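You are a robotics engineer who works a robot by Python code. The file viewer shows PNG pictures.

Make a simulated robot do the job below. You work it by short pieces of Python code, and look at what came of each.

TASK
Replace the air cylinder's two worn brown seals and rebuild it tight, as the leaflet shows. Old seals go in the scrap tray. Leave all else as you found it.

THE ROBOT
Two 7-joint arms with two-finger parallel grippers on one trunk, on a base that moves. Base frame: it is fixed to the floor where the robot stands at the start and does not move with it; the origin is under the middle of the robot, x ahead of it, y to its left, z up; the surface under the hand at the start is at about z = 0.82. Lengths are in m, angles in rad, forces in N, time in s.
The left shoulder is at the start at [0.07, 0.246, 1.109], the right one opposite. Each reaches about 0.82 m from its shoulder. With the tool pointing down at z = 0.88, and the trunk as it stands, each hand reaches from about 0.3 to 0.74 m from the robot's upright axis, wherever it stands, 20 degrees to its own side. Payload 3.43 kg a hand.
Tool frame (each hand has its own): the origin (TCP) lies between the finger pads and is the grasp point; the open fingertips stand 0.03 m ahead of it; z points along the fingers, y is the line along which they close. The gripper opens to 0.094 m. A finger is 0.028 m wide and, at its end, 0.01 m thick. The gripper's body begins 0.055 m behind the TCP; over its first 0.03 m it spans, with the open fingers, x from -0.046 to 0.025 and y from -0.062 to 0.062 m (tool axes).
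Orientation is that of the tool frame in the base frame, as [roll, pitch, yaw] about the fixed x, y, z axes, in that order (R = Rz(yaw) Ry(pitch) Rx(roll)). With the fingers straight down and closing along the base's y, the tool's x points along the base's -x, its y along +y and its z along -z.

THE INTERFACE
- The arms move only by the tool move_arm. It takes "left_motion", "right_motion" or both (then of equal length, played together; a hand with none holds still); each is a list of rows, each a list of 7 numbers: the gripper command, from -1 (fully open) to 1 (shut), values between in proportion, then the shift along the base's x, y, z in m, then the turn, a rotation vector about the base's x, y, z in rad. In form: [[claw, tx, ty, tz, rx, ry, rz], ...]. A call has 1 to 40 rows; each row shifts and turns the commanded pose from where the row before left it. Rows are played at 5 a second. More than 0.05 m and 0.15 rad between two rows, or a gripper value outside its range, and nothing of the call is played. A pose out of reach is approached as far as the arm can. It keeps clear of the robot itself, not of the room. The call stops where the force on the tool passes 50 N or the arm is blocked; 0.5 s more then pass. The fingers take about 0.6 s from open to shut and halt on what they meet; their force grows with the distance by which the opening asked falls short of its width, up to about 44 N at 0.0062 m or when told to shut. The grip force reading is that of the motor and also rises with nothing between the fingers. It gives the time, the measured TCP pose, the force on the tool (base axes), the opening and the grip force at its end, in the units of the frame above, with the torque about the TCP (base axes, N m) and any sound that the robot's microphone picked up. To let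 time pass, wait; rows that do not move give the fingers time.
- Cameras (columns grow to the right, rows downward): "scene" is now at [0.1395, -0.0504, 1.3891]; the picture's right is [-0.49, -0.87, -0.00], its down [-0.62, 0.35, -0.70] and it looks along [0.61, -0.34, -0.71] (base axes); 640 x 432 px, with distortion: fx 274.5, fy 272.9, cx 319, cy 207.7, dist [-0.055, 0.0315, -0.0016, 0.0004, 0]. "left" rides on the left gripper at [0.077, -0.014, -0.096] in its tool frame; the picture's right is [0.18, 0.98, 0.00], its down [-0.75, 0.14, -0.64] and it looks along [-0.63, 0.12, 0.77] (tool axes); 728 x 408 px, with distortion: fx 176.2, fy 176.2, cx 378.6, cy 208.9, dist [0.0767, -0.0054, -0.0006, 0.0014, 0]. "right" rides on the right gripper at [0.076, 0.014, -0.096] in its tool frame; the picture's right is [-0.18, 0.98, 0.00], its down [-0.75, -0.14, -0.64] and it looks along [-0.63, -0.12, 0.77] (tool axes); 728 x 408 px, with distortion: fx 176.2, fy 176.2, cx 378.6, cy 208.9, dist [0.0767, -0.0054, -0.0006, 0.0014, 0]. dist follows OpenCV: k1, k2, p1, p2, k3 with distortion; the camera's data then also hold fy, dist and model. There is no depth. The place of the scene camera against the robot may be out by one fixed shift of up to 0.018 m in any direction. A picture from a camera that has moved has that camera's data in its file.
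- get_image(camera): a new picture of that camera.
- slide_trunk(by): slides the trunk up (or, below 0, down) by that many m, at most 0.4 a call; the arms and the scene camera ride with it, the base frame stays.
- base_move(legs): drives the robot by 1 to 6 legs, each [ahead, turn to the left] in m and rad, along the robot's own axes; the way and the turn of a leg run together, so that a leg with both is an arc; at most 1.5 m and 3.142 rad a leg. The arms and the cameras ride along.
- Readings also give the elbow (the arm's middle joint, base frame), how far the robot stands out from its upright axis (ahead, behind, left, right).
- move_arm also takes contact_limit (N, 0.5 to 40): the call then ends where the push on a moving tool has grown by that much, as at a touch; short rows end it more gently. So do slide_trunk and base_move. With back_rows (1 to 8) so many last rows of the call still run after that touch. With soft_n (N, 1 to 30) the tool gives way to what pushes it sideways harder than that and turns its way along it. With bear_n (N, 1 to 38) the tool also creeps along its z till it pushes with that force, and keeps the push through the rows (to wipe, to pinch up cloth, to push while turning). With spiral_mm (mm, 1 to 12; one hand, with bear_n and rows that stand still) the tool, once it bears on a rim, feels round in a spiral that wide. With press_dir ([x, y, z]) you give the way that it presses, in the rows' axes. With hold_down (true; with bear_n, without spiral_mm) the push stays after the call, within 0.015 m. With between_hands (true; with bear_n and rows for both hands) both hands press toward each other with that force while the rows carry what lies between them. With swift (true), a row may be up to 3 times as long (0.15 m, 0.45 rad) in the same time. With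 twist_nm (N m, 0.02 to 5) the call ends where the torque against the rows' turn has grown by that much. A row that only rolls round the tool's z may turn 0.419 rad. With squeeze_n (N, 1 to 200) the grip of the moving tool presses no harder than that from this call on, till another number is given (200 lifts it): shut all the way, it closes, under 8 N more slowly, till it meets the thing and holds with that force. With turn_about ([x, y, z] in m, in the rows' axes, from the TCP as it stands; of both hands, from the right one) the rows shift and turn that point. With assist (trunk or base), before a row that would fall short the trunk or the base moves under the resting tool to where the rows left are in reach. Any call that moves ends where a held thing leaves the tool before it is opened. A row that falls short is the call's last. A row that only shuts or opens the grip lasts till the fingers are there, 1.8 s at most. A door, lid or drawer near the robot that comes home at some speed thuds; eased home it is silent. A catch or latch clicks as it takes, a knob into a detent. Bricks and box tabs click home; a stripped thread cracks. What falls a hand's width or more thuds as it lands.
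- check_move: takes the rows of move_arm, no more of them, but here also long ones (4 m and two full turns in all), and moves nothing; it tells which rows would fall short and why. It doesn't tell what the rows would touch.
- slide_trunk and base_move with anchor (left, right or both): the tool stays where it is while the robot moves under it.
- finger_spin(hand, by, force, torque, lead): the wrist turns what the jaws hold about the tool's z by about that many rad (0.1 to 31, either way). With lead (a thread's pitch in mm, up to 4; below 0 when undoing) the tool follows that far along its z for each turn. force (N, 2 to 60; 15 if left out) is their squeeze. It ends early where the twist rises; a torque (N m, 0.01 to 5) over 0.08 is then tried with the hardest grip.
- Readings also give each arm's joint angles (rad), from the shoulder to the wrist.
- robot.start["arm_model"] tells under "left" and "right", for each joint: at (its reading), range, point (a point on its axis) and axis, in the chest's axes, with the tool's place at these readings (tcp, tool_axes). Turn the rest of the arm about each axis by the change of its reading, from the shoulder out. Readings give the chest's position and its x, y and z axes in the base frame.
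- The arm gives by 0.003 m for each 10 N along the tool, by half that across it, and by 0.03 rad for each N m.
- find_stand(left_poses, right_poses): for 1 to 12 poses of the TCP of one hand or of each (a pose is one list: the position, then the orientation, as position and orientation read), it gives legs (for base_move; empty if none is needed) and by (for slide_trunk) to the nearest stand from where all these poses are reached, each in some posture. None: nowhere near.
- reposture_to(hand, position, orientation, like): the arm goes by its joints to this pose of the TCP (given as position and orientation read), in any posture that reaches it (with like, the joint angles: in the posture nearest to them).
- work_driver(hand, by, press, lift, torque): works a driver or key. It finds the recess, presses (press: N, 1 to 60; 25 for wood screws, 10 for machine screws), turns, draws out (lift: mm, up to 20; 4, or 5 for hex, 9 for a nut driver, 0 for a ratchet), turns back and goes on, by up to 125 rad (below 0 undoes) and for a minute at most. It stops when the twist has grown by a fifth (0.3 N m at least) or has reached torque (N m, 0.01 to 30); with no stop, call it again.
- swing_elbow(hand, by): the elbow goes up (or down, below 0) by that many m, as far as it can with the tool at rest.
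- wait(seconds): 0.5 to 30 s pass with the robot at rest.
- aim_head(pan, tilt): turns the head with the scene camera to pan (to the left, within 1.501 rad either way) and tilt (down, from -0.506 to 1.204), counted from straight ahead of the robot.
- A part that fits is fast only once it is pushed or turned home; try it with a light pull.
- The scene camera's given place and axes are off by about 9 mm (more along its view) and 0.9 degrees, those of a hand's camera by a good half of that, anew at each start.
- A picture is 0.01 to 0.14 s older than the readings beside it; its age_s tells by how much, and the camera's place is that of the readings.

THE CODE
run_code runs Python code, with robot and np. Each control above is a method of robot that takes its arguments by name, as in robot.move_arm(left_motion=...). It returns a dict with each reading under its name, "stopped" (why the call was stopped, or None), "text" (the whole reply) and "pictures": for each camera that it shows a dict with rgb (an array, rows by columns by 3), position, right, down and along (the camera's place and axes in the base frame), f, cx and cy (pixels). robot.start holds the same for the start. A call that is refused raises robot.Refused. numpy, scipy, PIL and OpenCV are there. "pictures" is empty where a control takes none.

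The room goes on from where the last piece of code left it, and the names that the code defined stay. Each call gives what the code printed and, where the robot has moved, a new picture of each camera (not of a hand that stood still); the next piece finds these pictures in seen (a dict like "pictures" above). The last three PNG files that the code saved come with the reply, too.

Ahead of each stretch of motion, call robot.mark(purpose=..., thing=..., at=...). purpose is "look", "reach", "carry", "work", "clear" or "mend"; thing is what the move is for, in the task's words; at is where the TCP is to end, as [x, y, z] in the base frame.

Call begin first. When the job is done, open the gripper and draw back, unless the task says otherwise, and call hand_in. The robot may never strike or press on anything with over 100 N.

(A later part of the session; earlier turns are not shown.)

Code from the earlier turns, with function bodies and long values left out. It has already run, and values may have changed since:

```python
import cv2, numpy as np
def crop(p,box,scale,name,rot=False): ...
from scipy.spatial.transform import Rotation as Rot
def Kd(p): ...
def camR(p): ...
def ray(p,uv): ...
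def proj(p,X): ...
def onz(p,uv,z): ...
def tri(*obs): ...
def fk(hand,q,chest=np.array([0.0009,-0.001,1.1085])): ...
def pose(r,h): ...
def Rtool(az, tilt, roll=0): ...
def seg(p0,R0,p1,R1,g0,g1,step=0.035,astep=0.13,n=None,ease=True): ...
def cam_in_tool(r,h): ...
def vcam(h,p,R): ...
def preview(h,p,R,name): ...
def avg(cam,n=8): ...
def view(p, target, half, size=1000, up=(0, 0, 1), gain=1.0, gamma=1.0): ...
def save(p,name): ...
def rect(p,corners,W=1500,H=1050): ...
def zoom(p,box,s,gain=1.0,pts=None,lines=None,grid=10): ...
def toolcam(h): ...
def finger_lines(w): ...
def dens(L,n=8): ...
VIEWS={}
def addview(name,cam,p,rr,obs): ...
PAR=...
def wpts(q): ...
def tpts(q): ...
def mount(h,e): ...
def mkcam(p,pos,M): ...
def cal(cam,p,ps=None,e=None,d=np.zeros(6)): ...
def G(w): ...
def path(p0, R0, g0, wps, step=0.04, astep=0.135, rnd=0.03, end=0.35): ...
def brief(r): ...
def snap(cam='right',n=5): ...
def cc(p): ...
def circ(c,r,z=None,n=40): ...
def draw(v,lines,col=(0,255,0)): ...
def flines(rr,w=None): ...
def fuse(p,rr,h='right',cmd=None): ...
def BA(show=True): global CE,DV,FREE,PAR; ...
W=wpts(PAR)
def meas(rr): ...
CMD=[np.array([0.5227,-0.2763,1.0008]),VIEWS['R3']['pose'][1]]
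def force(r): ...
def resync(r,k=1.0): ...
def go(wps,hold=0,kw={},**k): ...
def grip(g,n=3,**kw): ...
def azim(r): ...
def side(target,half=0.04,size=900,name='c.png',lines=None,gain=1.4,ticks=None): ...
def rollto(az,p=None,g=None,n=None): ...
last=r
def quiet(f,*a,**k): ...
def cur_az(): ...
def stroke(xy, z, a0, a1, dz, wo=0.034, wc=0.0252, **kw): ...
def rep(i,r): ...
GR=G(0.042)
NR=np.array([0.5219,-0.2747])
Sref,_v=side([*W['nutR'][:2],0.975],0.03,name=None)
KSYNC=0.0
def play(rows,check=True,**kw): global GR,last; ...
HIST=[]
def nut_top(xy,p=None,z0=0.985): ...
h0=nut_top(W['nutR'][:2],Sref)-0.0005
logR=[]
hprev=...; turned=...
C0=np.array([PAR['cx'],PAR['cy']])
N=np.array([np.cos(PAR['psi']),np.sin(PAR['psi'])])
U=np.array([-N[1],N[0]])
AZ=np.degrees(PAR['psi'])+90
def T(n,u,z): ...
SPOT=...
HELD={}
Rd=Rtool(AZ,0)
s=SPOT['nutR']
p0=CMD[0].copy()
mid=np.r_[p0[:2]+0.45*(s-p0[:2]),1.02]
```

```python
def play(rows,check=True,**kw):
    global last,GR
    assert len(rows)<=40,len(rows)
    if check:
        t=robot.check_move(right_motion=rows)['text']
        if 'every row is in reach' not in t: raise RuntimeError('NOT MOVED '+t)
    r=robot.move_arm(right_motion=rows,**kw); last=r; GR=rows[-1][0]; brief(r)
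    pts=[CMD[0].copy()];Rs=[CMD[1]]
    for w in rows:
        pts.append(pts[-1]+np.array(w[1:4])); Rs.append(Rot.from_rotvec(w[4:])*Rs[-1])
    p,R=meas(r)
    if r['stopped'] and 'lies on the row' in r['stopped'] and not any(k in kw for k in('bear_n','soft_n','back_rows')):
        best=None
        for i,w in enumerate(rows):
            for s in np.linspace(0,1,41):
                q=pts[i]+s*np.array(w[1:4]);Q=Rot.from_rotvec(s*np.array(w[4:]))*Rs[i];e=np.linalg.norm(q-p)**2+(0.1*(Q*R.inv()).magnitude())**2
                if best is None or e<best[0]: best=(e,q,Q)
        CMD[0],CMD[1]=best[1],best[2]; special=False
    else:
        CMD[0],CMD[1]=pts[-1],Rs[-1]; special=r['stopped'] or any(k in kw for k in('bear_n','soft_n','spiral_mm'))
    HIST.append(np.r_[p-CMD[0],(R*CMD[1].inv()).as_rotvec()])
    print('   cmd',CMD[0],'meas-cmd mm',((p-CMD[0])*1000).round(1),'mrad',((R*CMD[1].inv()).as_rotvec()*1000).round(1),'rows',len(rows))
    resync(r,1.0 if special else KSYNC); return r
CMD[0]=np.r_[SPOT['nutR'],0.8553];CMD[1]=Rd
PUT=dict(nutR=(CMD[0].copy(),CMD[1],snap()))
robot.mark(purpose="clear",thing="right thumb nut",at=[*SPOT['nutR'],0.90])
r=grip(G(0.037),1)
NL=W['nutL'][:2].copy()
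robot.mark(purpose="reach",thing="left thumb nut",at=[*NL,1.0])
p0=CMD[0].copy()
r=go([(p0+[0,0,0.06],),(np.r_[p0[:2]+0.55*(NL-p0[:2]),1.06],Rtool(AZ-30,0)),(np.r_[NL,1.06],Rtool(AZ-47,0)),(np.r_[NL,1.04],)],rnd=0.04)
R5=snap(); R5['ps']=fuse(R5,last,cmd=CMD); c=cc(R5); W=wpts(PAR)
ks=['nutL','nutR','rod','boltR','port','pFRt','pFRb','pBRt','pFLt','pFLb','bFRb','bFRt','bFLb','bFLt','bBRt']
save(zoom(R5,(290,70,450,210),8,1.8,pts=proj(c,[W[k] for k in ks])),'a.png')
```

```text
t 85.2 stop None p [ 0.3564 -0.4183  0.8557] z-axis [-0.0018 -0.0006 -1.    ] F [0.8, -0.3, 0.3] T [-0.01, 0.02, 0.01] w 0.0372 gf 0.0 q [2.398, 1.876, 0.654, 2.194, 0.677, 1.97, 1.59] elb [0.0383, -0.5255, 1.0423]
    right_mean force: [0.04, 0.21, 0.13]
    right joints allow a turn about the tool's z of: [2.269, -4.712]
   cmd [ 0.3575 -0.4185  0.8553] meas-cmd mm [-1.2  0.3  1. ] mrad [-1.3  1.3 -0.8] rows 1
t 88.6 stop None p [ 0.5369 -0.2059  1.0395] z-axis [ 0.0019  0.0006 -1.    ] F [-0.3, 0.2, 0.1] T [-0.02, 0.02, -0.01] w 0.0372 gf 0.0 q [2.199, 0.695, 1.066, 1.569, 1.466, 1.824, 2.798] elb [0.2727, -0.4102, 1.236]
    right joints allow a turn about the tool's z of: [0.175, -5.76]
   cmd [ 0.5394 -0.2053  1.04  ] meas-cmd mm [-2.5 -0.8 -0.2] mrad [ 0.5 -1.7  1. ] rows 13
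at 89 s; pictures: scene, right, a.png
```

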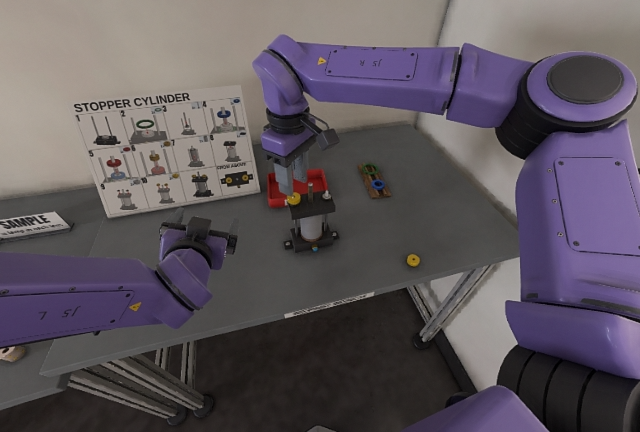

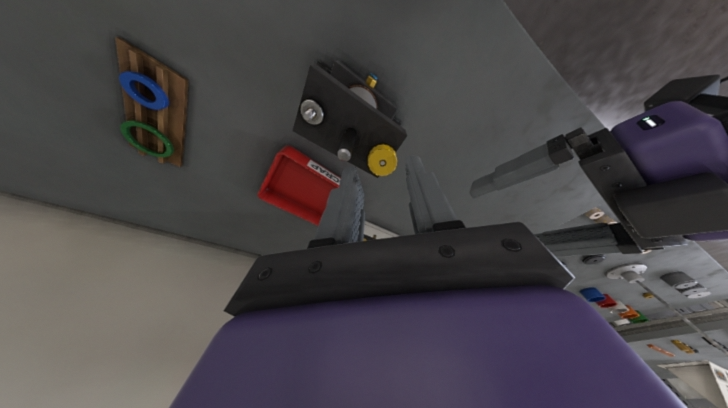

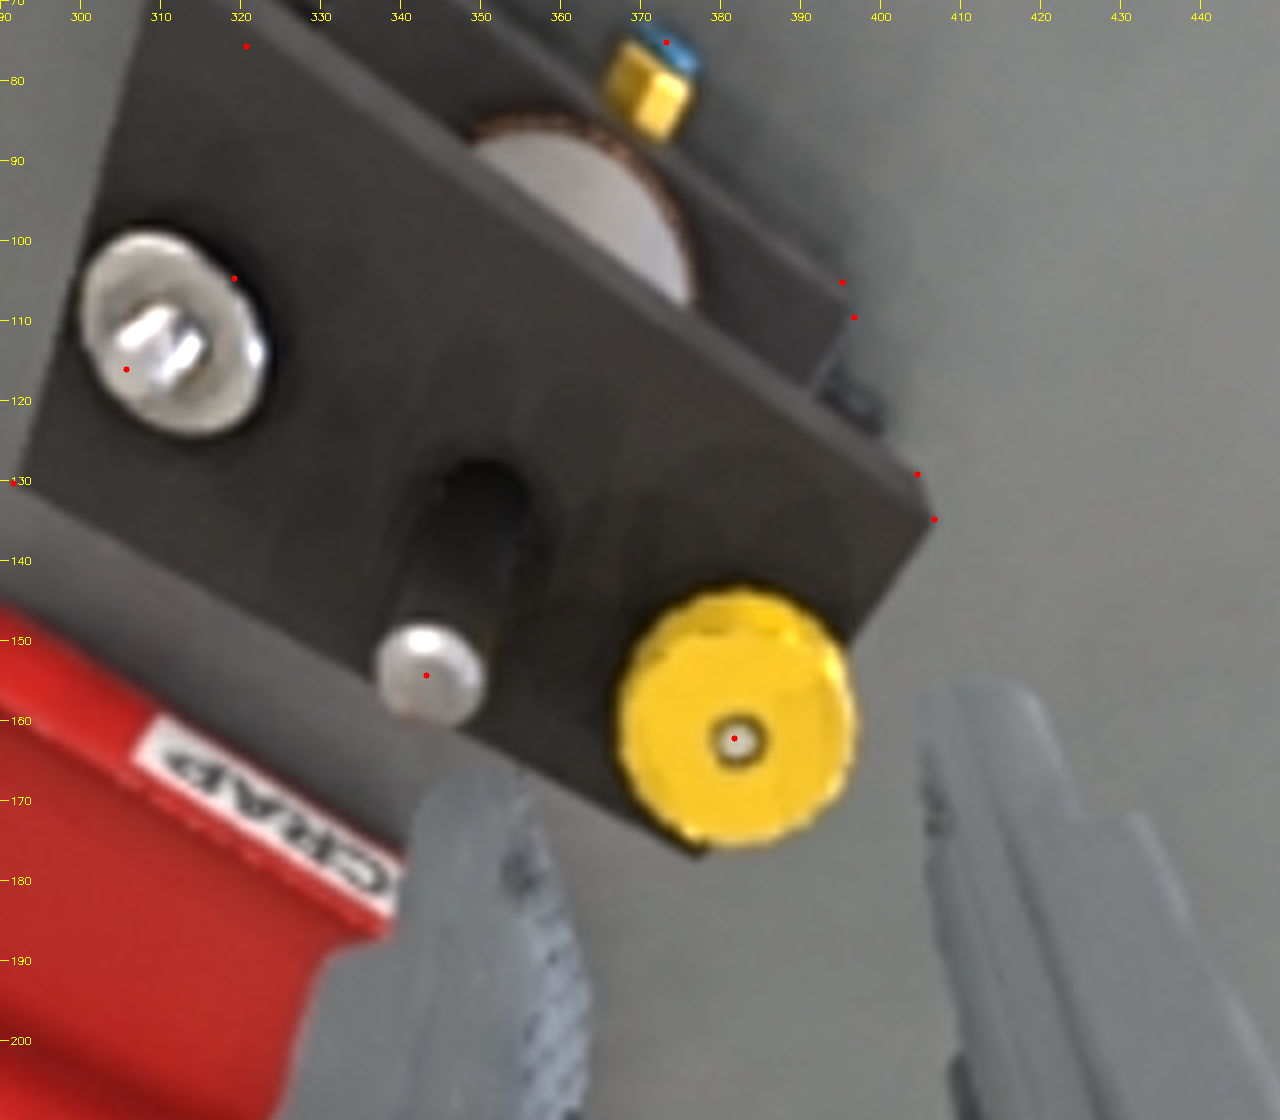

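```python
addview('R5','right',R5,last,dict(nutL=(382.2,162.5),rod=(343.7,154.9),port=(373.5,76),pFLb=(404.8,129),pFLt=(406.9,135.2),pBRt=(292,130.8),pBLt=(377.3,177.5),bFLt=(396.8,108.6)))
VIEWS['R5']['pose']=R5['ps']
r=go([(np.r_[NL,1.0005],)],step=0.018,hold=1)
robot.mark(purpose="work",thing="left thumb nut",at=[*NL,1.005])
hL0=nut_top(NL); print(hL0)
r=grip(1,1); print(force(r))
if np.linalg.norm(force(r))<8:
    r=play([[1,0,0,0,0,0,a] for a in(0.08,0.15,0.25,0.39,0.39,0.398)],twist_nm=1.0)
```

```text
t 89.7 stop None p [ 0.5375 -0.2059  1.0014] z-axis [ 0.0019  0.0006 -1.    ] F [0.0, 0.9, -0.8] T [-0.05, 0.02, 0.02] w 0.0372 gf 0.0 q [2.133, 0.714, 1.061, 1.607, 1.449, 1.738, 2.859] elb [0.2758, -0.4142, 1.2205]
    right joints allow a turn about the tool's z of: [0.175, -5.76]
   cmd [ 0.5394 -0.2053  1.0005] meas-cmd mm [-1.8 -0.9  1.4] mrad [ 0.9 -2.3  1. ] rows 5
0.9749357936730327
t 90.3 stop None p [ 0.5377 -0.2063  1.0022] z-axis [ 0.0001  0.0019 -1.    ] F [-1.6, 1.6, 0.1] T [-0.01, 0.05, 0.01] w 0.0264 gf 44.0 q [2.133, 0.714, 1.061, 1.607, 1.45, 1.738, 2.859] elb [0.2758, -0.4142, 1.2205]
    right_mean force: [-0.65, 1.12, 0.42]
    right joints allow a turn about the tool's z of: [0.175, -5.76]
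   cmd [ 0.5394 -0.2053  1.0005] meas-cmd mm [-1.9 -0.9  1.9] mrad [ 1.8 -1.1  1.9] rows 1
[-1.6  1.6  0.1]
t 92.1 stop None p [ 0.5402 -0.2057  1.0023] z-axis [-0.0024 -0.0028 -1.    ] F [2.1, 0.2, 0.9] T [-0.05, 0.01, 0.0] w 0.0253 gf 44.4 q [2.157, 0.691, 1.023, 1.597, 1.485, 1.719, 1.199] elb [0.2793, -0.4113, 1.2264]
    right joints allow a turn about the tool's z of: [1.745, -4.189]
   cmd [ 0.5394 -0.2053  1.0005] meas-cmd mm [ 0.3 -0.2  1.8] mrad [-3.5  2.4  1.6] rows 6
at 92 s; pictures: scene, right
```

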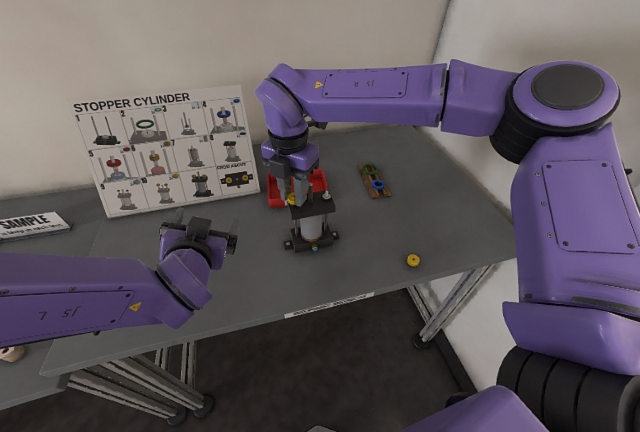

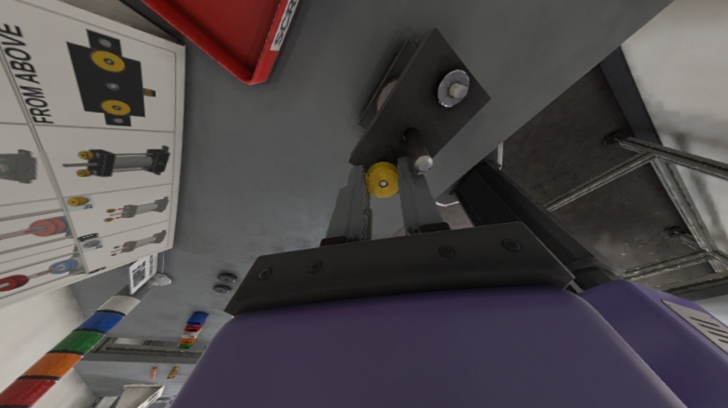

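```python
turnedL=1.658; hL=nut_top(NL); print(hL)
for i in range(17):
    zt=1.0003+turnedL/(2*np.pi)*0.001
    r=stroke(NL,zt,AZ-47,AZ+48,0.002 if i>=12 else 0.0008,wc=0.024); turnedL+=1.658; h=nut_top(NL); rep(i,r); print('    turned %.1f top %.4f'%(turnedL,h))
    if r['stopped'] or turnedL>25.5: break
_=side([*NL,0.98],0.03,ticks=(NL,np.arange(0.96,1.0,0.005)))
```

```text
0.9840866517187297
0 t 95.7 None p [ 0.54   -0.2051  1.0012] az 124 F [2.6, -1.1, -1.2] T [-0.03, -0.08, -0.02] w 0.0269 gf 21.0 []
    turned 3.3 top 0.9845
1 t 99.3 None p [ 0.5397 -0.2055  1.0021] az 124 F [3.5, 0.8, 0.0] T [-0.01, -0.02, -0.05] w 0.0268 gf 21.3 []
    turned 5.0 top 0.9845
2 t 102.9 None p [ 0.5401 -0.206   1.0022] az 124 F [2.9, 0.2, 0.0] T [-0.02, -0.06, -0.01] w 0.0263 gf 12.9 []
    turned 6.6 top 0.9852
3 t 106.5 None p [ 0.54   -0.2055  1.0019] az 124 F [1.1, 2.8, 0.5] T [0.03, -0.01, -0.05] w 0.0269 gf 20.8 []
    turned 8.3 top 0.9852
4 t 109.9 None p [ 0.5401 -0.2059  1.0019] az 124 F [2.4, 0.9, 0.2] T [-0.05, -0.05, -0.03] w 0.0267 gf 17.1 []
    turned 9.9 top 0.9856
5 t 113.3 None p [ 0.5402 -0.2052  1.0039] az 124 F [1.5, -0.1, -1.1] T [0.07, -0.13, -0.01] w 0.0261 gf 17.0 []
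    turned 11.6 top 0.9859
6 t 116.9 None p [ 0.54   -0.2039  1.003 ] az 124 F [0.6, 1.5, -0.8] T [0.03, -0.03, -0.03] w 0.027 gf 21.4 []
    turned 13.3 top 0.9860
7 t 120.7 None p [ 0.54   -0.2041  1.0027] az 124 F [1.5, -0.9, -0.5] T [0.01, -0.09, -0.02] w 0.0266 gf 16.8 []
    turned 14.9 top 0.9864
8 t 124.5 None p [ 0.5397 -0.2039  1.0051] az 124 F [1.9, -3.1, 1.2] T [-0.05, -0.01, -0.02] w 0.0263 gf 17.1 []
    turned 16.6 top 0.9867
9 t 127.9 None p [ 0.539  -0.2048  1.0059] az 124 F [1.8, -1.3, 1.1] T [-0.02, -0.02, -0.03] w 0.0271 gf 20.9 []
    turned 18.2 top 0.9867
10 t 131.5 None p [ 0.539  -0.2044  1.0049] az 124 F [-1.1, 1.5, -2.5] T [0.05, -0.06, -0.02] w 0.0267 gf 16.5 []
    turned 19.9 top 0.9869
11 t 134.7 None p [ 0.5391 -0.2046  1.0044] az 124 F [0.4, 3.4, 0.0] T [0.08, -0.04, -0.01] w 0.0267 gf 17.6 []
    turned 21.6 top 0.9873
12 t 138.5 None p [ 0.539  -0.2046  1.005 ] az 124 F [2.1, 1.4, -3.6] T [0.0, -0.07, -0.04] w 0.0271 gf 20.3 []
    turned 23.2 top 0.9880
13 t 142.5 None p [ 0.5409 -0.2045  1.0067] az 124 F [1.5, -0.6, -4.5] T [0.01, -0.06, -0.04] w 0.0259 gf 16.0 []
    turned 24.9 top 0.9883
14 t 146.8 None p [ 0.5381 -0.2056  1.0081] az 124 F [0.6, 0.3, 0.0] T [0.0, -0.01, -0.04] w 0.0273 gf 17.2 []
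    turned 26.5 top 0.9906
at 147 s; pictures: scene, right, c.png
```

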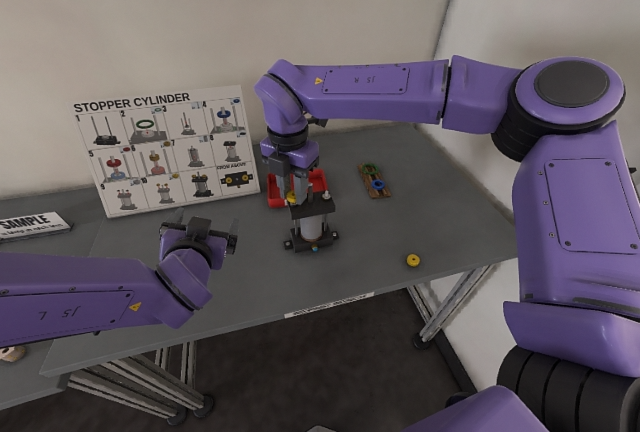

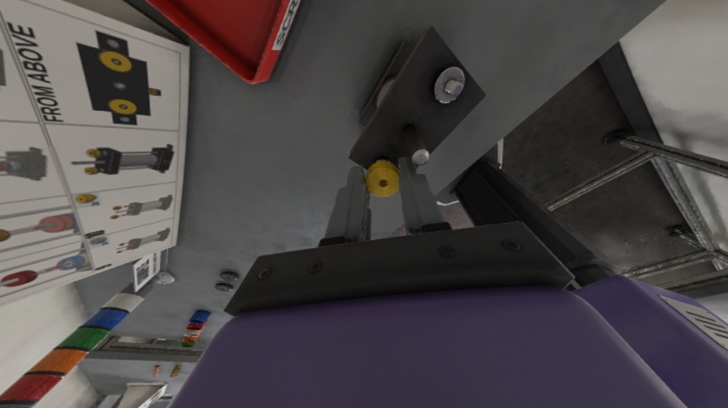

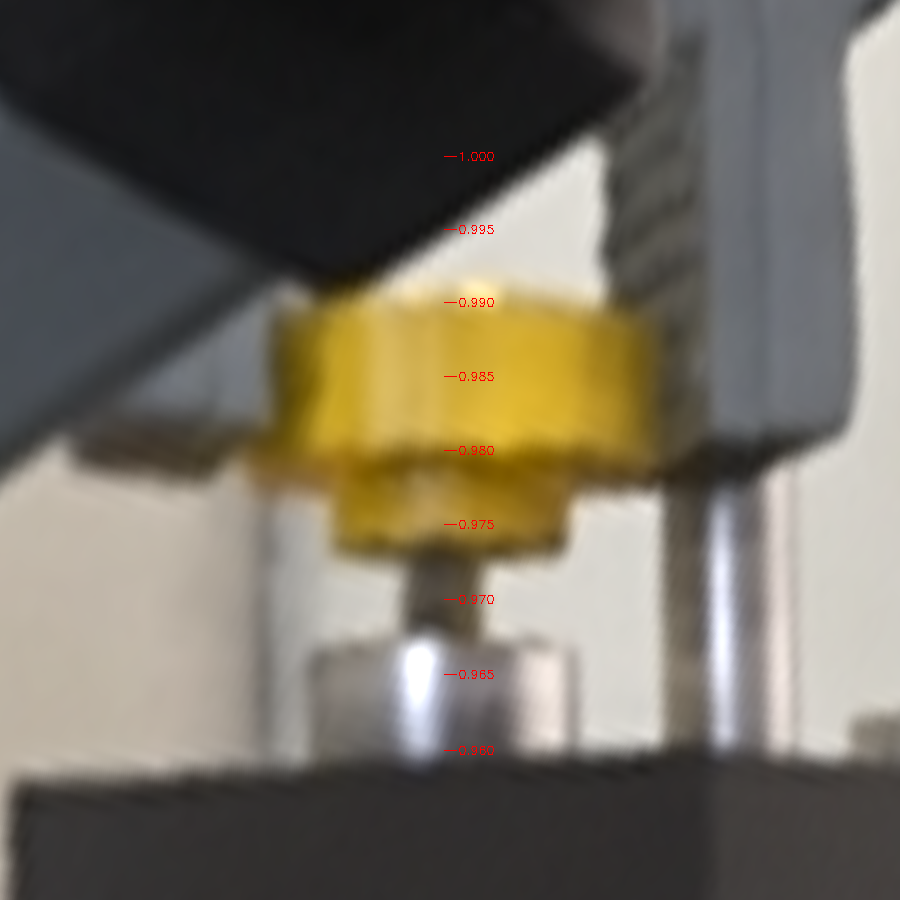

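```python
HELD['nutL']=dict(pic=snap(),cmd=(CMD[0].copy(),CMD[1]))
s=SPOT['nutL']
robot.mark(purpose="carry",thing="left thumb nut",at=[*s,0.856])
r=go([(CMD[0]+[0,0,0.014],None,G(0.023))],step=0.005,kw=dict(contact_limit=6))
if not r['stopped']:
    p0=CMD[0].copy(); mid=np.r_[p0[:2]+0.55*(s-p0[:2]),1.06]
    r=go([(np.r_[p0[:2],1.065],),(mid,Rtool(AZ+20,0)),(np.r_[s,0.91],Rd),(np.r_[s,0.862],Rd)],rnd=0.03)
    r=go([(np.r_[s,0.850],)],step=0.003,kw=dict(contact_limit=2.5))
```

```text
t 148.0 stop None p [ 0.5379 -0.2047  1.0213] z-axis [-0.0002 -0.0025 -1.    ] F [0.6, 0.0, 0.0] T [-0.01, 0.0, 0.03] w 0.0266 gf 25.8 q [2.199, 0.681, 1.018, 1.583, 1.504, 1.754, 1.175] elb [0.275, -0.4099, 1.2358]
    right joints allow a turn about the tool's z of: [1.745, -4.189]
   cmd [ 0.5394 -0.2053  1.0203] meas-cmd mm [-1.4  0.9  1.5] mrad [-2.5  0.2 -0.2] rows 4
t 151.0 stop None p [ 0.3675 -0.3734  0.8636] z-axis [-0.002  -0.0016 -1.    ] F [0.2, -0.6, -0.3] T [0.0, 0.03, 0.03] w 0.0266 gf 25.9 q [2.463, 1.703, 0.543, 2.236, 0.817, 1.852, 1.819] elb [0.0713, -0.5349, 1.0745]
    right joints allow a turn about the tool's z of: [1.571, -4.887]
   cmd [ 0.3684 -0.3748  0.862 ] meas-cmd mm [-1.   1.4  2. ] mrad [-1.7  2.6  3.3] rows 13
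t 152.6 stop stopped in row 6 (right hand): the force on the tool changed by as much as was asked; the commanded pose now lies on the row's line, as far along as the tool got p [ 0.3681 -0.3738  0.8562] z-axis [-0.0008 -0.0008 -1.    ] F [0.7, 0.2, -0.2] T [0.02, -0.04, -0.02] w 0.0266 gf 26.1 q [2.459, 1.698, 0.522, 2.231, 0.82, 1.819, 1.834] elb [0.0771, -0.5356, 1.0756]
    right joints allow a turn about the tool's z of: [1.745, -4.887]
    stopped in row 6 (right hand): the force on the tool changed by as much as was asked; the commanded pose now lies on the row's line, as far along as the tool got
   cmd [ 0.3684 -0.3748  0.8566] meas-cmd mm [-0.4  1.2  0. ] mrad [-1.3  1.2  4.2] rows 6
at 153 s; pictures: scene, right
```

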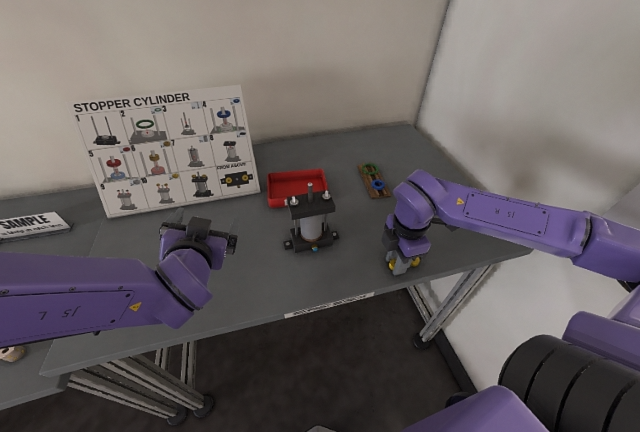

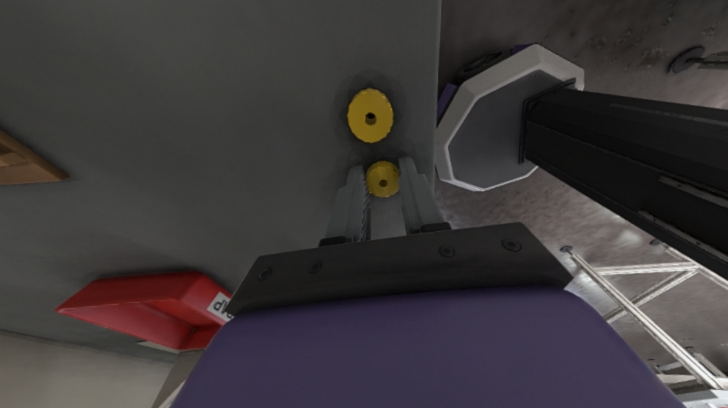

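```python
PUT['nutL']=(CMD[0].copy(),CMD[1],snap())
robot.mark(purpose="clear",thing="left thumb nut",at=[*SPOT['nutL'],0.90])
r=grip(G(0.037),1)
NR=W['nutR'][:2].copy()
robot.mark(purpose="reach",thing="right spacer",at=[*NR,0.989])
p0=CMD[0].copy()
r=go([(p0+[0,0,0.06],),(np.r_[p0[:2]+0.5*(NR-p0[:2]),1.03],None,G(0.030)),(np.r_[NR,1.035],),(np.r_[NR,1.005],)],rnd=0.03)
r=go([(np.r_[NR,0.9888],)],step=0.005,kw=dict(contact_limit=4))
_=side([*NR,0.972],0.03,ticks=(NR,np.arange(0.955,1.0,0.005)))
R6=snap(); save(zoom(R6,(330,130,440,230),9,1.8),'a.png')
```

```text
t 153.2 stop None p [ 0.3681 -0.3739  0.856 ] z-axis [-0.0008 -0.0008 -1.    ] F [-0.6, 0.5, -0.2] T [0.02, 0.03, -0.02] w 0.0365 gf 0.1 q [2.457, 1.698, 0.522, 2.231, 0.82, 1.819, 1.833] elb [0.0771, -0.5356, 1.0756]
    right_mean force: [-0.1, -0.08, 0.13]
    right joints allow a turn about the tool's z of: [1.745, -4.887]
   cmd [ 0.3684 -0.3748  0.8566] meas-cmd mm [-0.6  1.2 -0.3] mrad [-1.3  2.2  4.7] rows 1
t 155.7 stop None p [ 0.5201 -0.2737  1.0053] z-axis [-0.003   0.0028 -1.    ] F [0.3, 0.1, -0.3] T [-0.02, 0.02, 0.0] w 0.0301 gf 0.0 q [2.269, 0.874, 0.916, 1.693, 1.454, 1.74, 1.932] elb [0.239, -0.4541, 1.2232]
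    right joints allow a turn about the tool's z of: [1.047, -4.887]
   cmd [ 0.5221 -0.2748  1.005 ] meas-cmd mm [-2.4  1.3  0.6] mrad [ 2.2  2.8 -5. ] rows 10
t 157.1 stop None p [ 0.5224 -0.2746  0.9896] z-axis [-0.0011  0.0023 -1.    ] F [-0.4, -0.1, -0.4] T [0.01, 0.01, -0.02] w 0.0301 gf 0.1 q [2.236, 0.874, 0.916, 1.696, 1.449, 1.7, 1.955] elb [0.2413, -0.455, 1.2198]
    right joints allow a turn about the tool's z of: [1.047, -4.887]
   cmd [ 0.5221 -0.2748  0.9888] meas-cmd mm [0.  1.  1.2] mrad [ 1.9  0.3 -4.9] rows 5
at 157 s; pictures: scene, right, c.png, a.png
```

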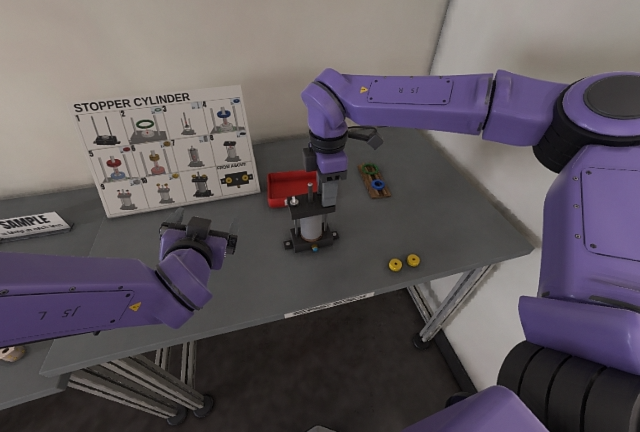

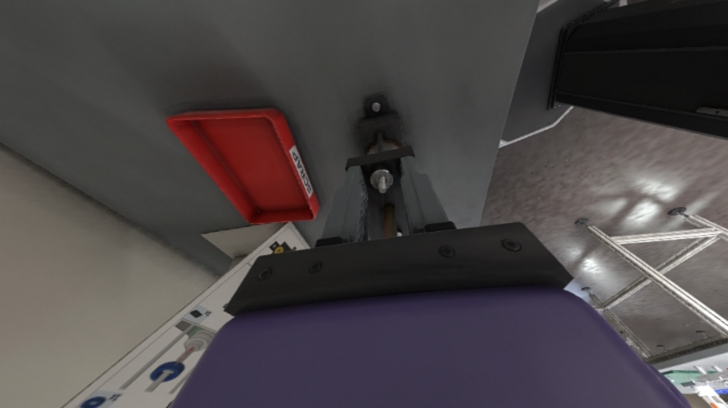

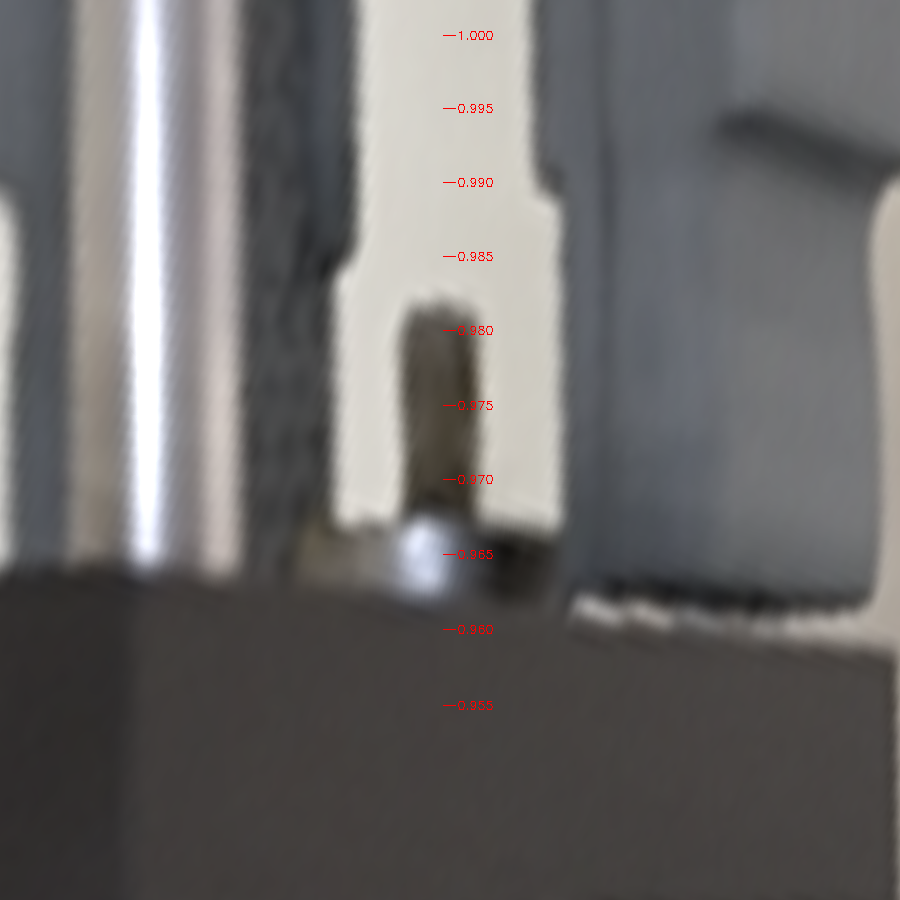

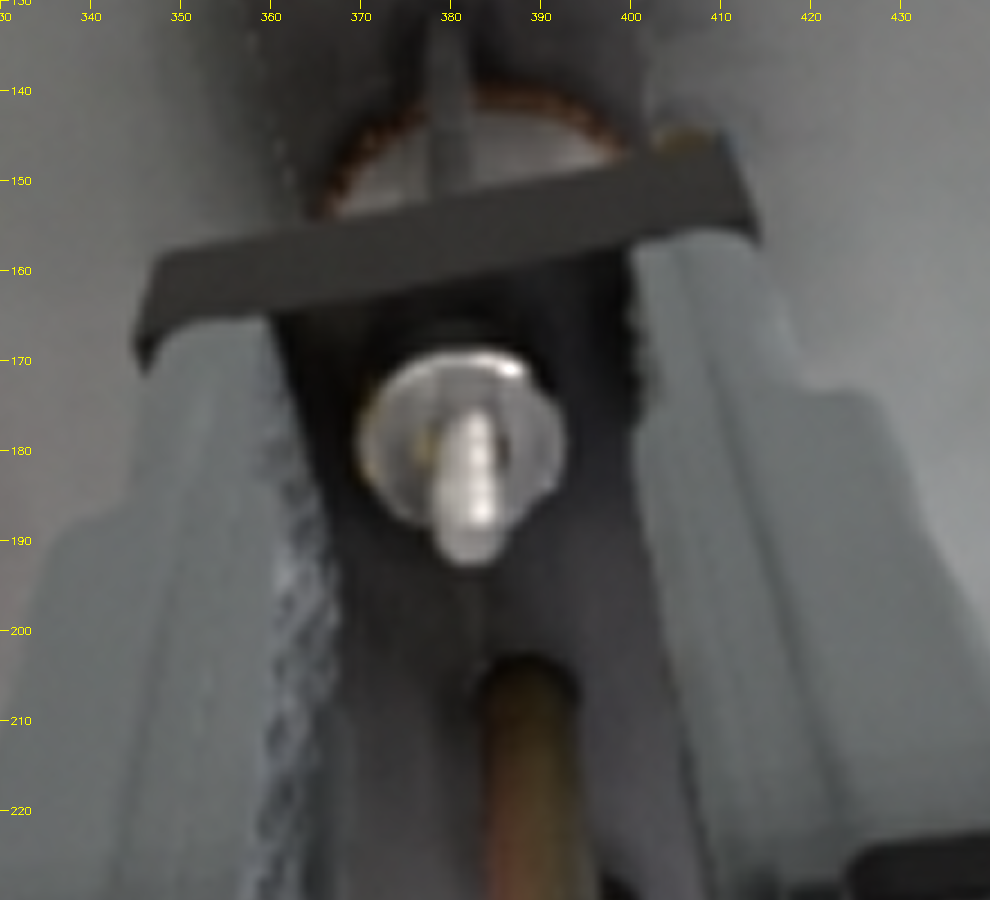

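```python
r=grip(G(0.0135),1)
HELD['spR']=dict(pic=snap(),cmd=(CMD[0].copy(),CMD[1]))
s=SPOT['spR']
robot.mark(purpose="carry",thing="right spacer",at=[*s,0.851])
r=go([(CMD[0]+[0,0,0.028],)],step=0.005,kw=dict(contact_limit=6))
if not r['stopped'] and r['right_gripper_width']>0.015:
    p0=CMD[0].copy(); mid=np.r_[p0[:2]+0.6*(s-p0[:2]),1.02]
    r=go([(mid,),(np.r_[s,0.91],Rd),(np.r_[s,0.857],Rd)],rnd=0.04)
    r=go([(np.r_[s,0.846],)],step=0.003,kw=dict(contact_limit=2.5))
```

```text
t 157.8 stop None p [ 0.5224 -0.2744  0.9894] z-axis [-0.0003  0.0011 -1.    ] F [1.0, -0.4, 0.4] T [0.02, 0.01, -0.03] w 0.0165 gf 22.1 q [2.236, 0.876, 0.916, 1.698, 1.449, 1.7, 1.957] elb [0.2399, -0.4552, 1.2199]
    right_mean force: [0.79, -0.02, 0.38]
    right joints allow a turn about the tool's z of: [1.047, -4.887]
   cmd [ 0.5221 -0.2748  0.9888] meas-cmd mm [-0.2  1.1  1. ] mrad [ 1.8  0.3 -5.7] rows 1
t 159.9 stop None p [ 0.5227 -0.2742  1.0147] z-axis [-0.0023  0.0016 -1.    ] F [0.7, 0.4, 0.3] T [-0.04, 0.04, -0.02] w 0.0165 gf 21.3 q [2.283, 0.864, 0.92, 1.674, 1.459, 1.763, 1.913] elb [0.2397, -0.4525, 1.2256]
    right joints allow a turn about the tool's z of: [1.047, -4.887]
   cmd [ 0.5221 -0.2748  1.0168] meas-cmd mm [ 0.1  1.  -1.4] mrad [ 1.8  1.6 -5.5] rows 8
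t 162.1 stop None p [ 0.3777 -0.3369  0.8568] z-axis [-0.0023  0.0016 -1.    ] F [-0.4, 0.4, -0.4] T [0.03, 0.01, 0.01] w 0.0165 gf 21.4 q [2.374, 1.492, 0.55, 2.251, 0.99, 1.63, 2.07] elb [0.1176, -0.5338, 1.1179]
    right joints allow a turn about the tool's z of: [0.873, -5.236]
   cmd [ 0.378 -0.336  0.857] meas-cmd mm [-1.1 -0.2  0.1] mrad [ 1.9  1.1 -4.6] rows 9
t 163.5 stop stopped in row 4 (right hand): the force on the tool changed by as much as was asked; the commanded pose now lies on the row's line, as far along as the tool got p [ 0.3769 -0.3356  0.8502] z-axis [-0.0003  0.0011 -1.    ] F [0.5, 0.0, 0.1] T [0.02, -0.01, 0.01] w 0.0165 gf 21.9 q [2.361, 1.485, 0.543, 2.244, 0.991, 1.606, 2.08] elb [0.1142, -0.5338, 1.1169]
    right joints allow a turn about the tool's z of: [0.873, -5.236]
    stopped in row 4 (right hand): the force on the tool changed by as much as was asked; the commanded pose now lies on the row's line, as far along as the tool got
   cmd [ 0.378  -0.336   0.8508] meas-cmd mm [-1.4  0.2  0. ] mrad [ 1.1  0.1 -5.3] rows 5
at 163 s; pictures: scene, right
```

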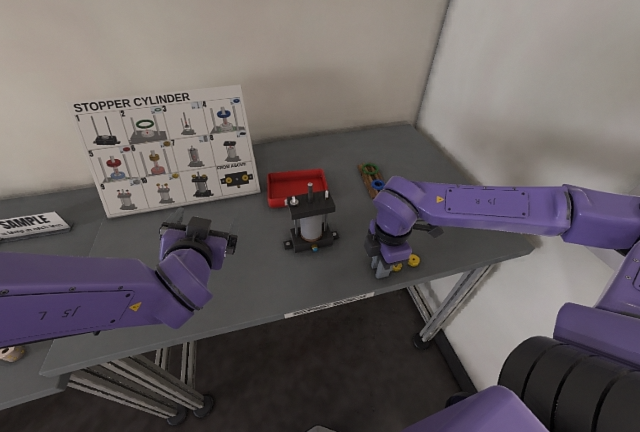

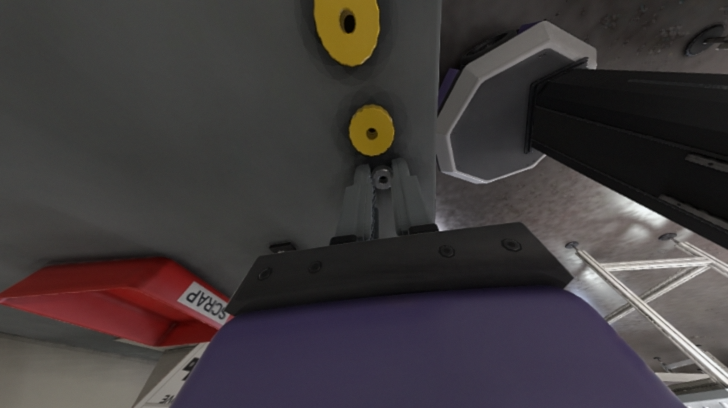

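```python
PUT['spR']=(CMD[0].copy(),CMD[1],snap())
robot.mark(purpose="clear",thing="right spacer",at=[*SPOT['spR'],0.90])
r=grip(G(0.030),1)
robot.mark(purpose="reach",thing="left spacer",at=[*NL,0.989])
p0=CMD[0].copy()
r=go([(p0+[0,0,0.06],),(np.r_[p0[:2]+0.45*(NL-p0[:2]),1.06],),(np.r_[NL,1.06],),(np.r_[NL,1.005],)],rnd=0.025)
r=go([(np.r_[NL,0.9888],)],step=0.005,kw=dict(contact_limit=4))
_=side([*NL,0.972],0.03,ticks=(NL,np.arange(0.955,1.0,0.005)))
R7=snap(); save(zoom(R7,(330,90,440,220),8,1.8),'a.png')
```

```text
t 164.0 stop None p [ 0.3772 -0.335   0.8507] z-axis [-0.0003  0.0011 -1.    ] F [0.5, 0.2, -0.1] T [0.0, 0.0, 0.01] w 0.0303 gf 0.0 q [2.36, 1.48, 0.545, 2.244, 0.995, 1.6, 2.086] elb [0.1176, -0.5308, 1.1218]
    right_mean force: [0.48, -0.32, 0.61]
    right joints allow a turn about the tool's z of: [0.873, -5.236]
   cmd [ 0.378  -0.336   0.8508] meas-cmd mm [-0.8  1.   0.6] mrad [ 1.5 -1.6 -5.5] rows 1
t 166.9 stop None p [ 0.5388 -0.2025  1.0062] z-axis [-0.0028 -0.0004 -1.    ] F [-0.1, -0.3, 0.0] T [0.02, -0.02, 0.03] w 0.0303 gf 0.1 q [2.19, 0.674, 0.984, 1.593, 1.529, 1.698, 2.033] elb [0.2737, -0.4062, 1.2338]
    right joints allow a turn about the tool's z of: [0.873, -4.887]
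   cmd [ 0.5394 -0.2053  1.005 ] meas-cmd mm [-0.6  2.4  1. ] mrad [-1.1  3.4  3.9] rows 12
t 168.3 stop None p [ 0.5396 -0.2044  0.99  ] z-axis [-0.0015  0.0004 -1.    ] F [-0.1, -0.1, 0.0] T [0.0, 0.01, 0.01] w 0.0303 gf 0.1 q [2.166, 0.684, 0.981, 1.609, 1.52, 1.663, 2.058] elb [0.277, -0.4086, 1.2293]
    right joints allow a turn about the tool's z of: [0.873, -5.061]
   cmd [ 0.5394 -0.2053  0.9888] meas-cmd mm [-0.2  0.7  1.7] mrad [-0.1  1.5  1.7] rows 5
at 168 s; pictures: scene, right, c.png, a.png
```

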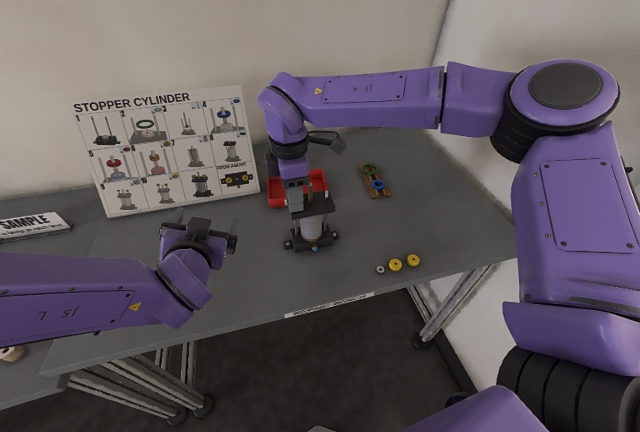

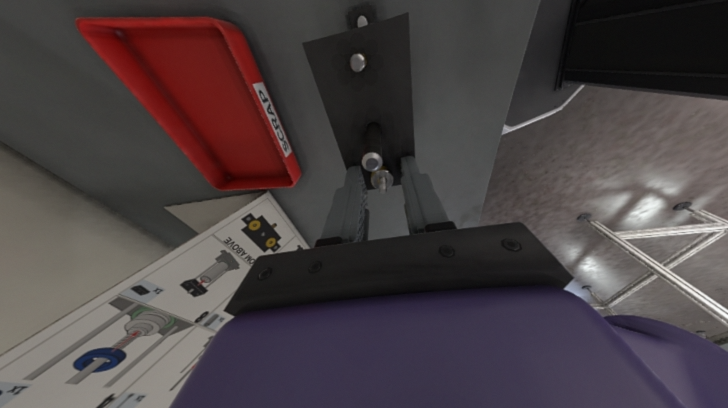

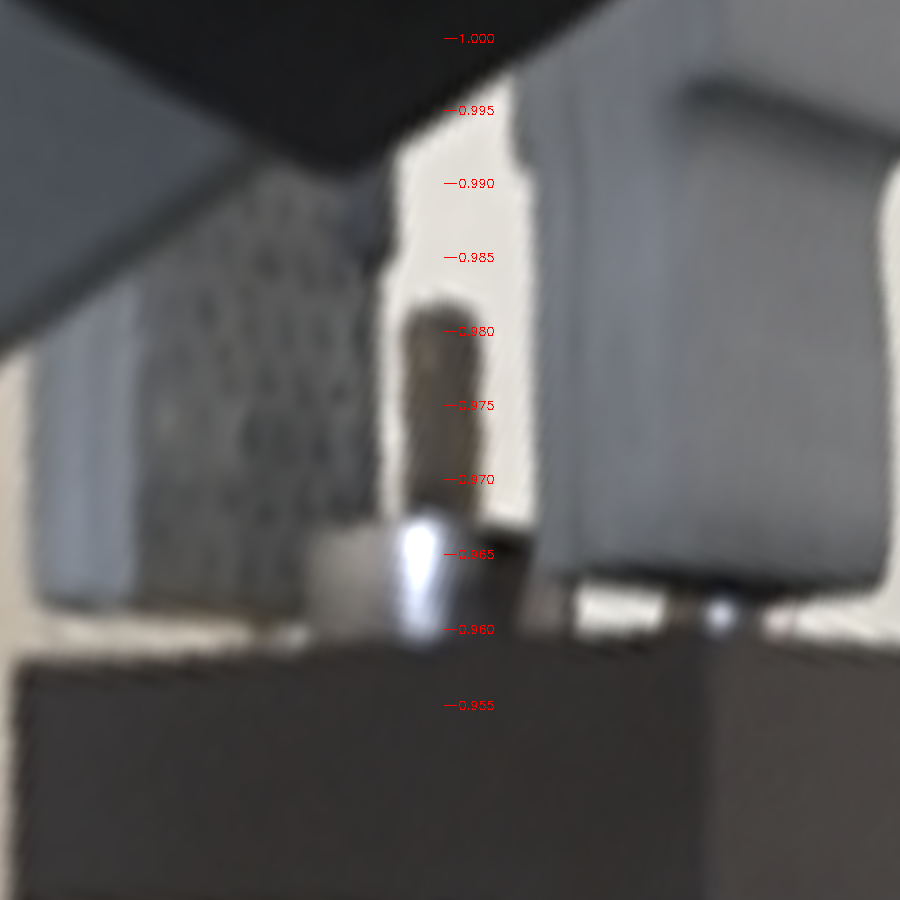

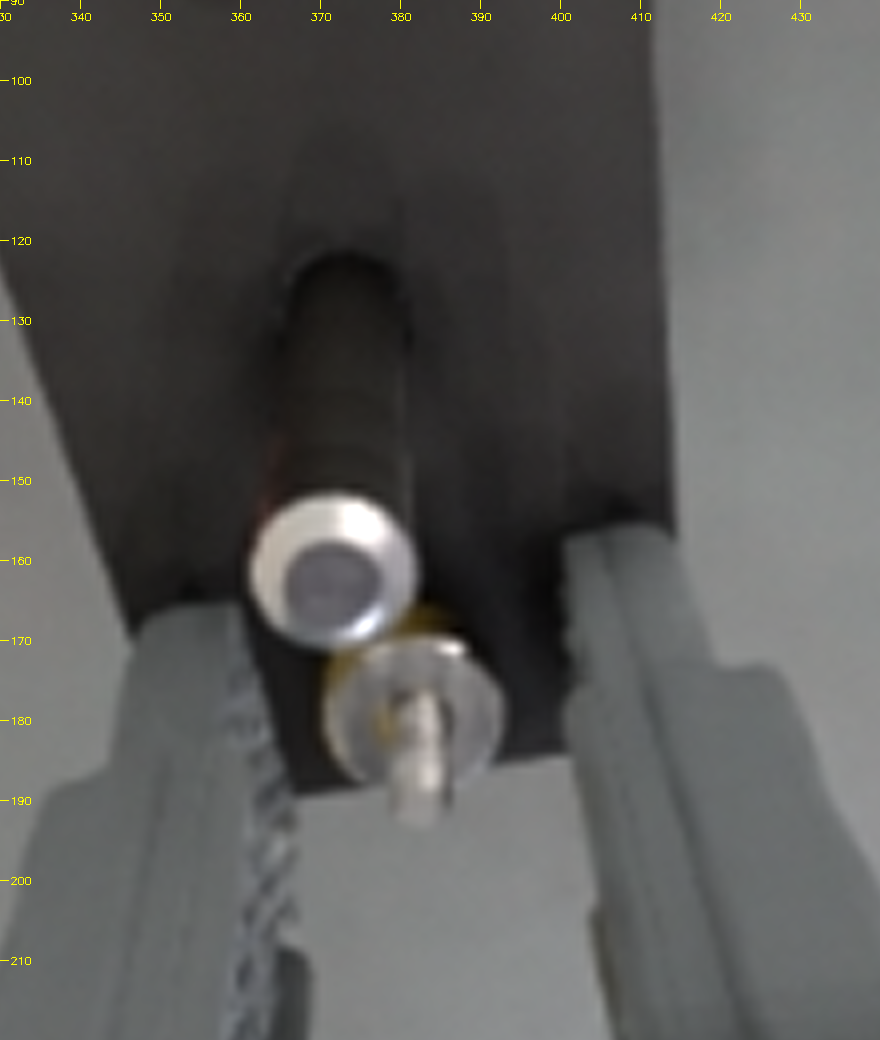

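```python
save(view(cc(R7),[0.83,-0.10,0.96],0.17,1200,gain=1.4),'b.png')
r=grip(G(0.0135),1)
HELD['spL']=dict(pic=snap(),cmd=(CMD[0].copy(),CMD[1]))
s=SPOT['spL']
robot.mark(purpose="carry",thing="left spacer",at=[*s,0.851])
r=go([(CMD[0]+[0,0,0.028],)],step=0.005,kw=dict(contact_limit=6))
if not r['stopped'] and r['right_gripper_width']>0.015:
    p0=CMD[0].copy(); mid=np.r_[p0[:2]+0.65*(s-p0[:2]),1.055]
    r=go([(np.r_[p0[:2],1.06],),(mid,),(np.r_[s,0.93],Rd),(np.r_[s,0.858],Rd)],rnd=0.025)
    r=go([(np.r_[s,0.846],)],step=0.003,kw=dict(contact_limit=2.5))
```

```text
t 169.3 stop None p [ 0.5394 -0.2041  0.9897] z-axis [-0.0011  0.0023 -1.    ] F [-0.3, -0.4, -0.2] T [0.01, 0.0, -0.02] w 0.0165 gf 21.0 q [2.166, 0.684, 0.981, 1.611, 1.52, 1.662, 2.059] elb [0.277, -0.4086, 1.2293]
    right_mean force: [0.36, 0.15, 0.39]
    right joints allow a turn about the tool's z of: [0.873, -5.061]
   cmd [ 0.5394 -0.2053  0.9888] meas-cmd mm [-0.5  1.1  1.4] mrad [0.8 1.2 3.8] rows 1
t 171.3 stop None p [ 0.5382 -0.2052  1.016 ] z-axis [-0.0015  0.0004 -1.    ] F [0.8, 0.0, 0.1] T [0.02, -0.01, 0.04] w 0.0163 gf 21.2 q [2.211, 0.674, 0.986, 1.585, 1.534, 1.724, 2.016] elb [0.2742, -0.4076, 1.24]
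    right joints allow a turn about the tool's z of: [0.873, -4.887]
   cmd [ 0.5394 -0.2053  1.0168] meas-cmd mm [-1.2  0.2 -0.2] mrad [0.2 2.6 1. ] rows 8
t 174.0 stop None p [ 0.3863 -0.3014  0.8587] z-axis [-0.0015  0.0004 -1.    ] F [0.2, 0.3, -0.2] T [0.01, 0.04, -0.05] w 0.0163 gf 21.9 q [2.283, 1.316, 0.621, 2.244, 1.105, 1.511, 2.224] elb [0.1529, -0.5203, 1.1499]
    right joints allow a turn about the tool's z of: [0.698, -5.236]
   cmd [ 0.3865 -0.302   0.858 ] meas-cmd mm [-0.5  0.6  0.9] mrad [0.  1.6 1.4] rows 11
t 175.6 stop stopped in row 5 (right hand): the force on the tool changed by as much as was asked; the commanded pose now lies on the row's line, as far along as the tool got p [ 0.3861 -0.3019  0.852 ] z-axis [-0.0015  0.0004 -1.    ] F [0.6, -0.6, 0.7] T [-0.01, 0.01, -0.01] w 0.0163 gf 21.6 q [2.264, 1.309, 0.618, 2.238, 1.103, 1.489, 2.234] elb [0.1566, -0.5219, 1.1463]
    right joints allow a turn about the tool's z of: [0.698, -5.236]
    stopped in row 5 (right hand): the force on the tool changed by as much as was asked; the commanded pose now lies on the row's line, as far along as the tool got
   cmd [ 0.3865 -0.302   0.8521] meas-cmd mm [-0.7  0.1  0. ] mrad [0.  2.5 1.7] rows 6
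at 176 s; pictures: scene, right, b.png
```

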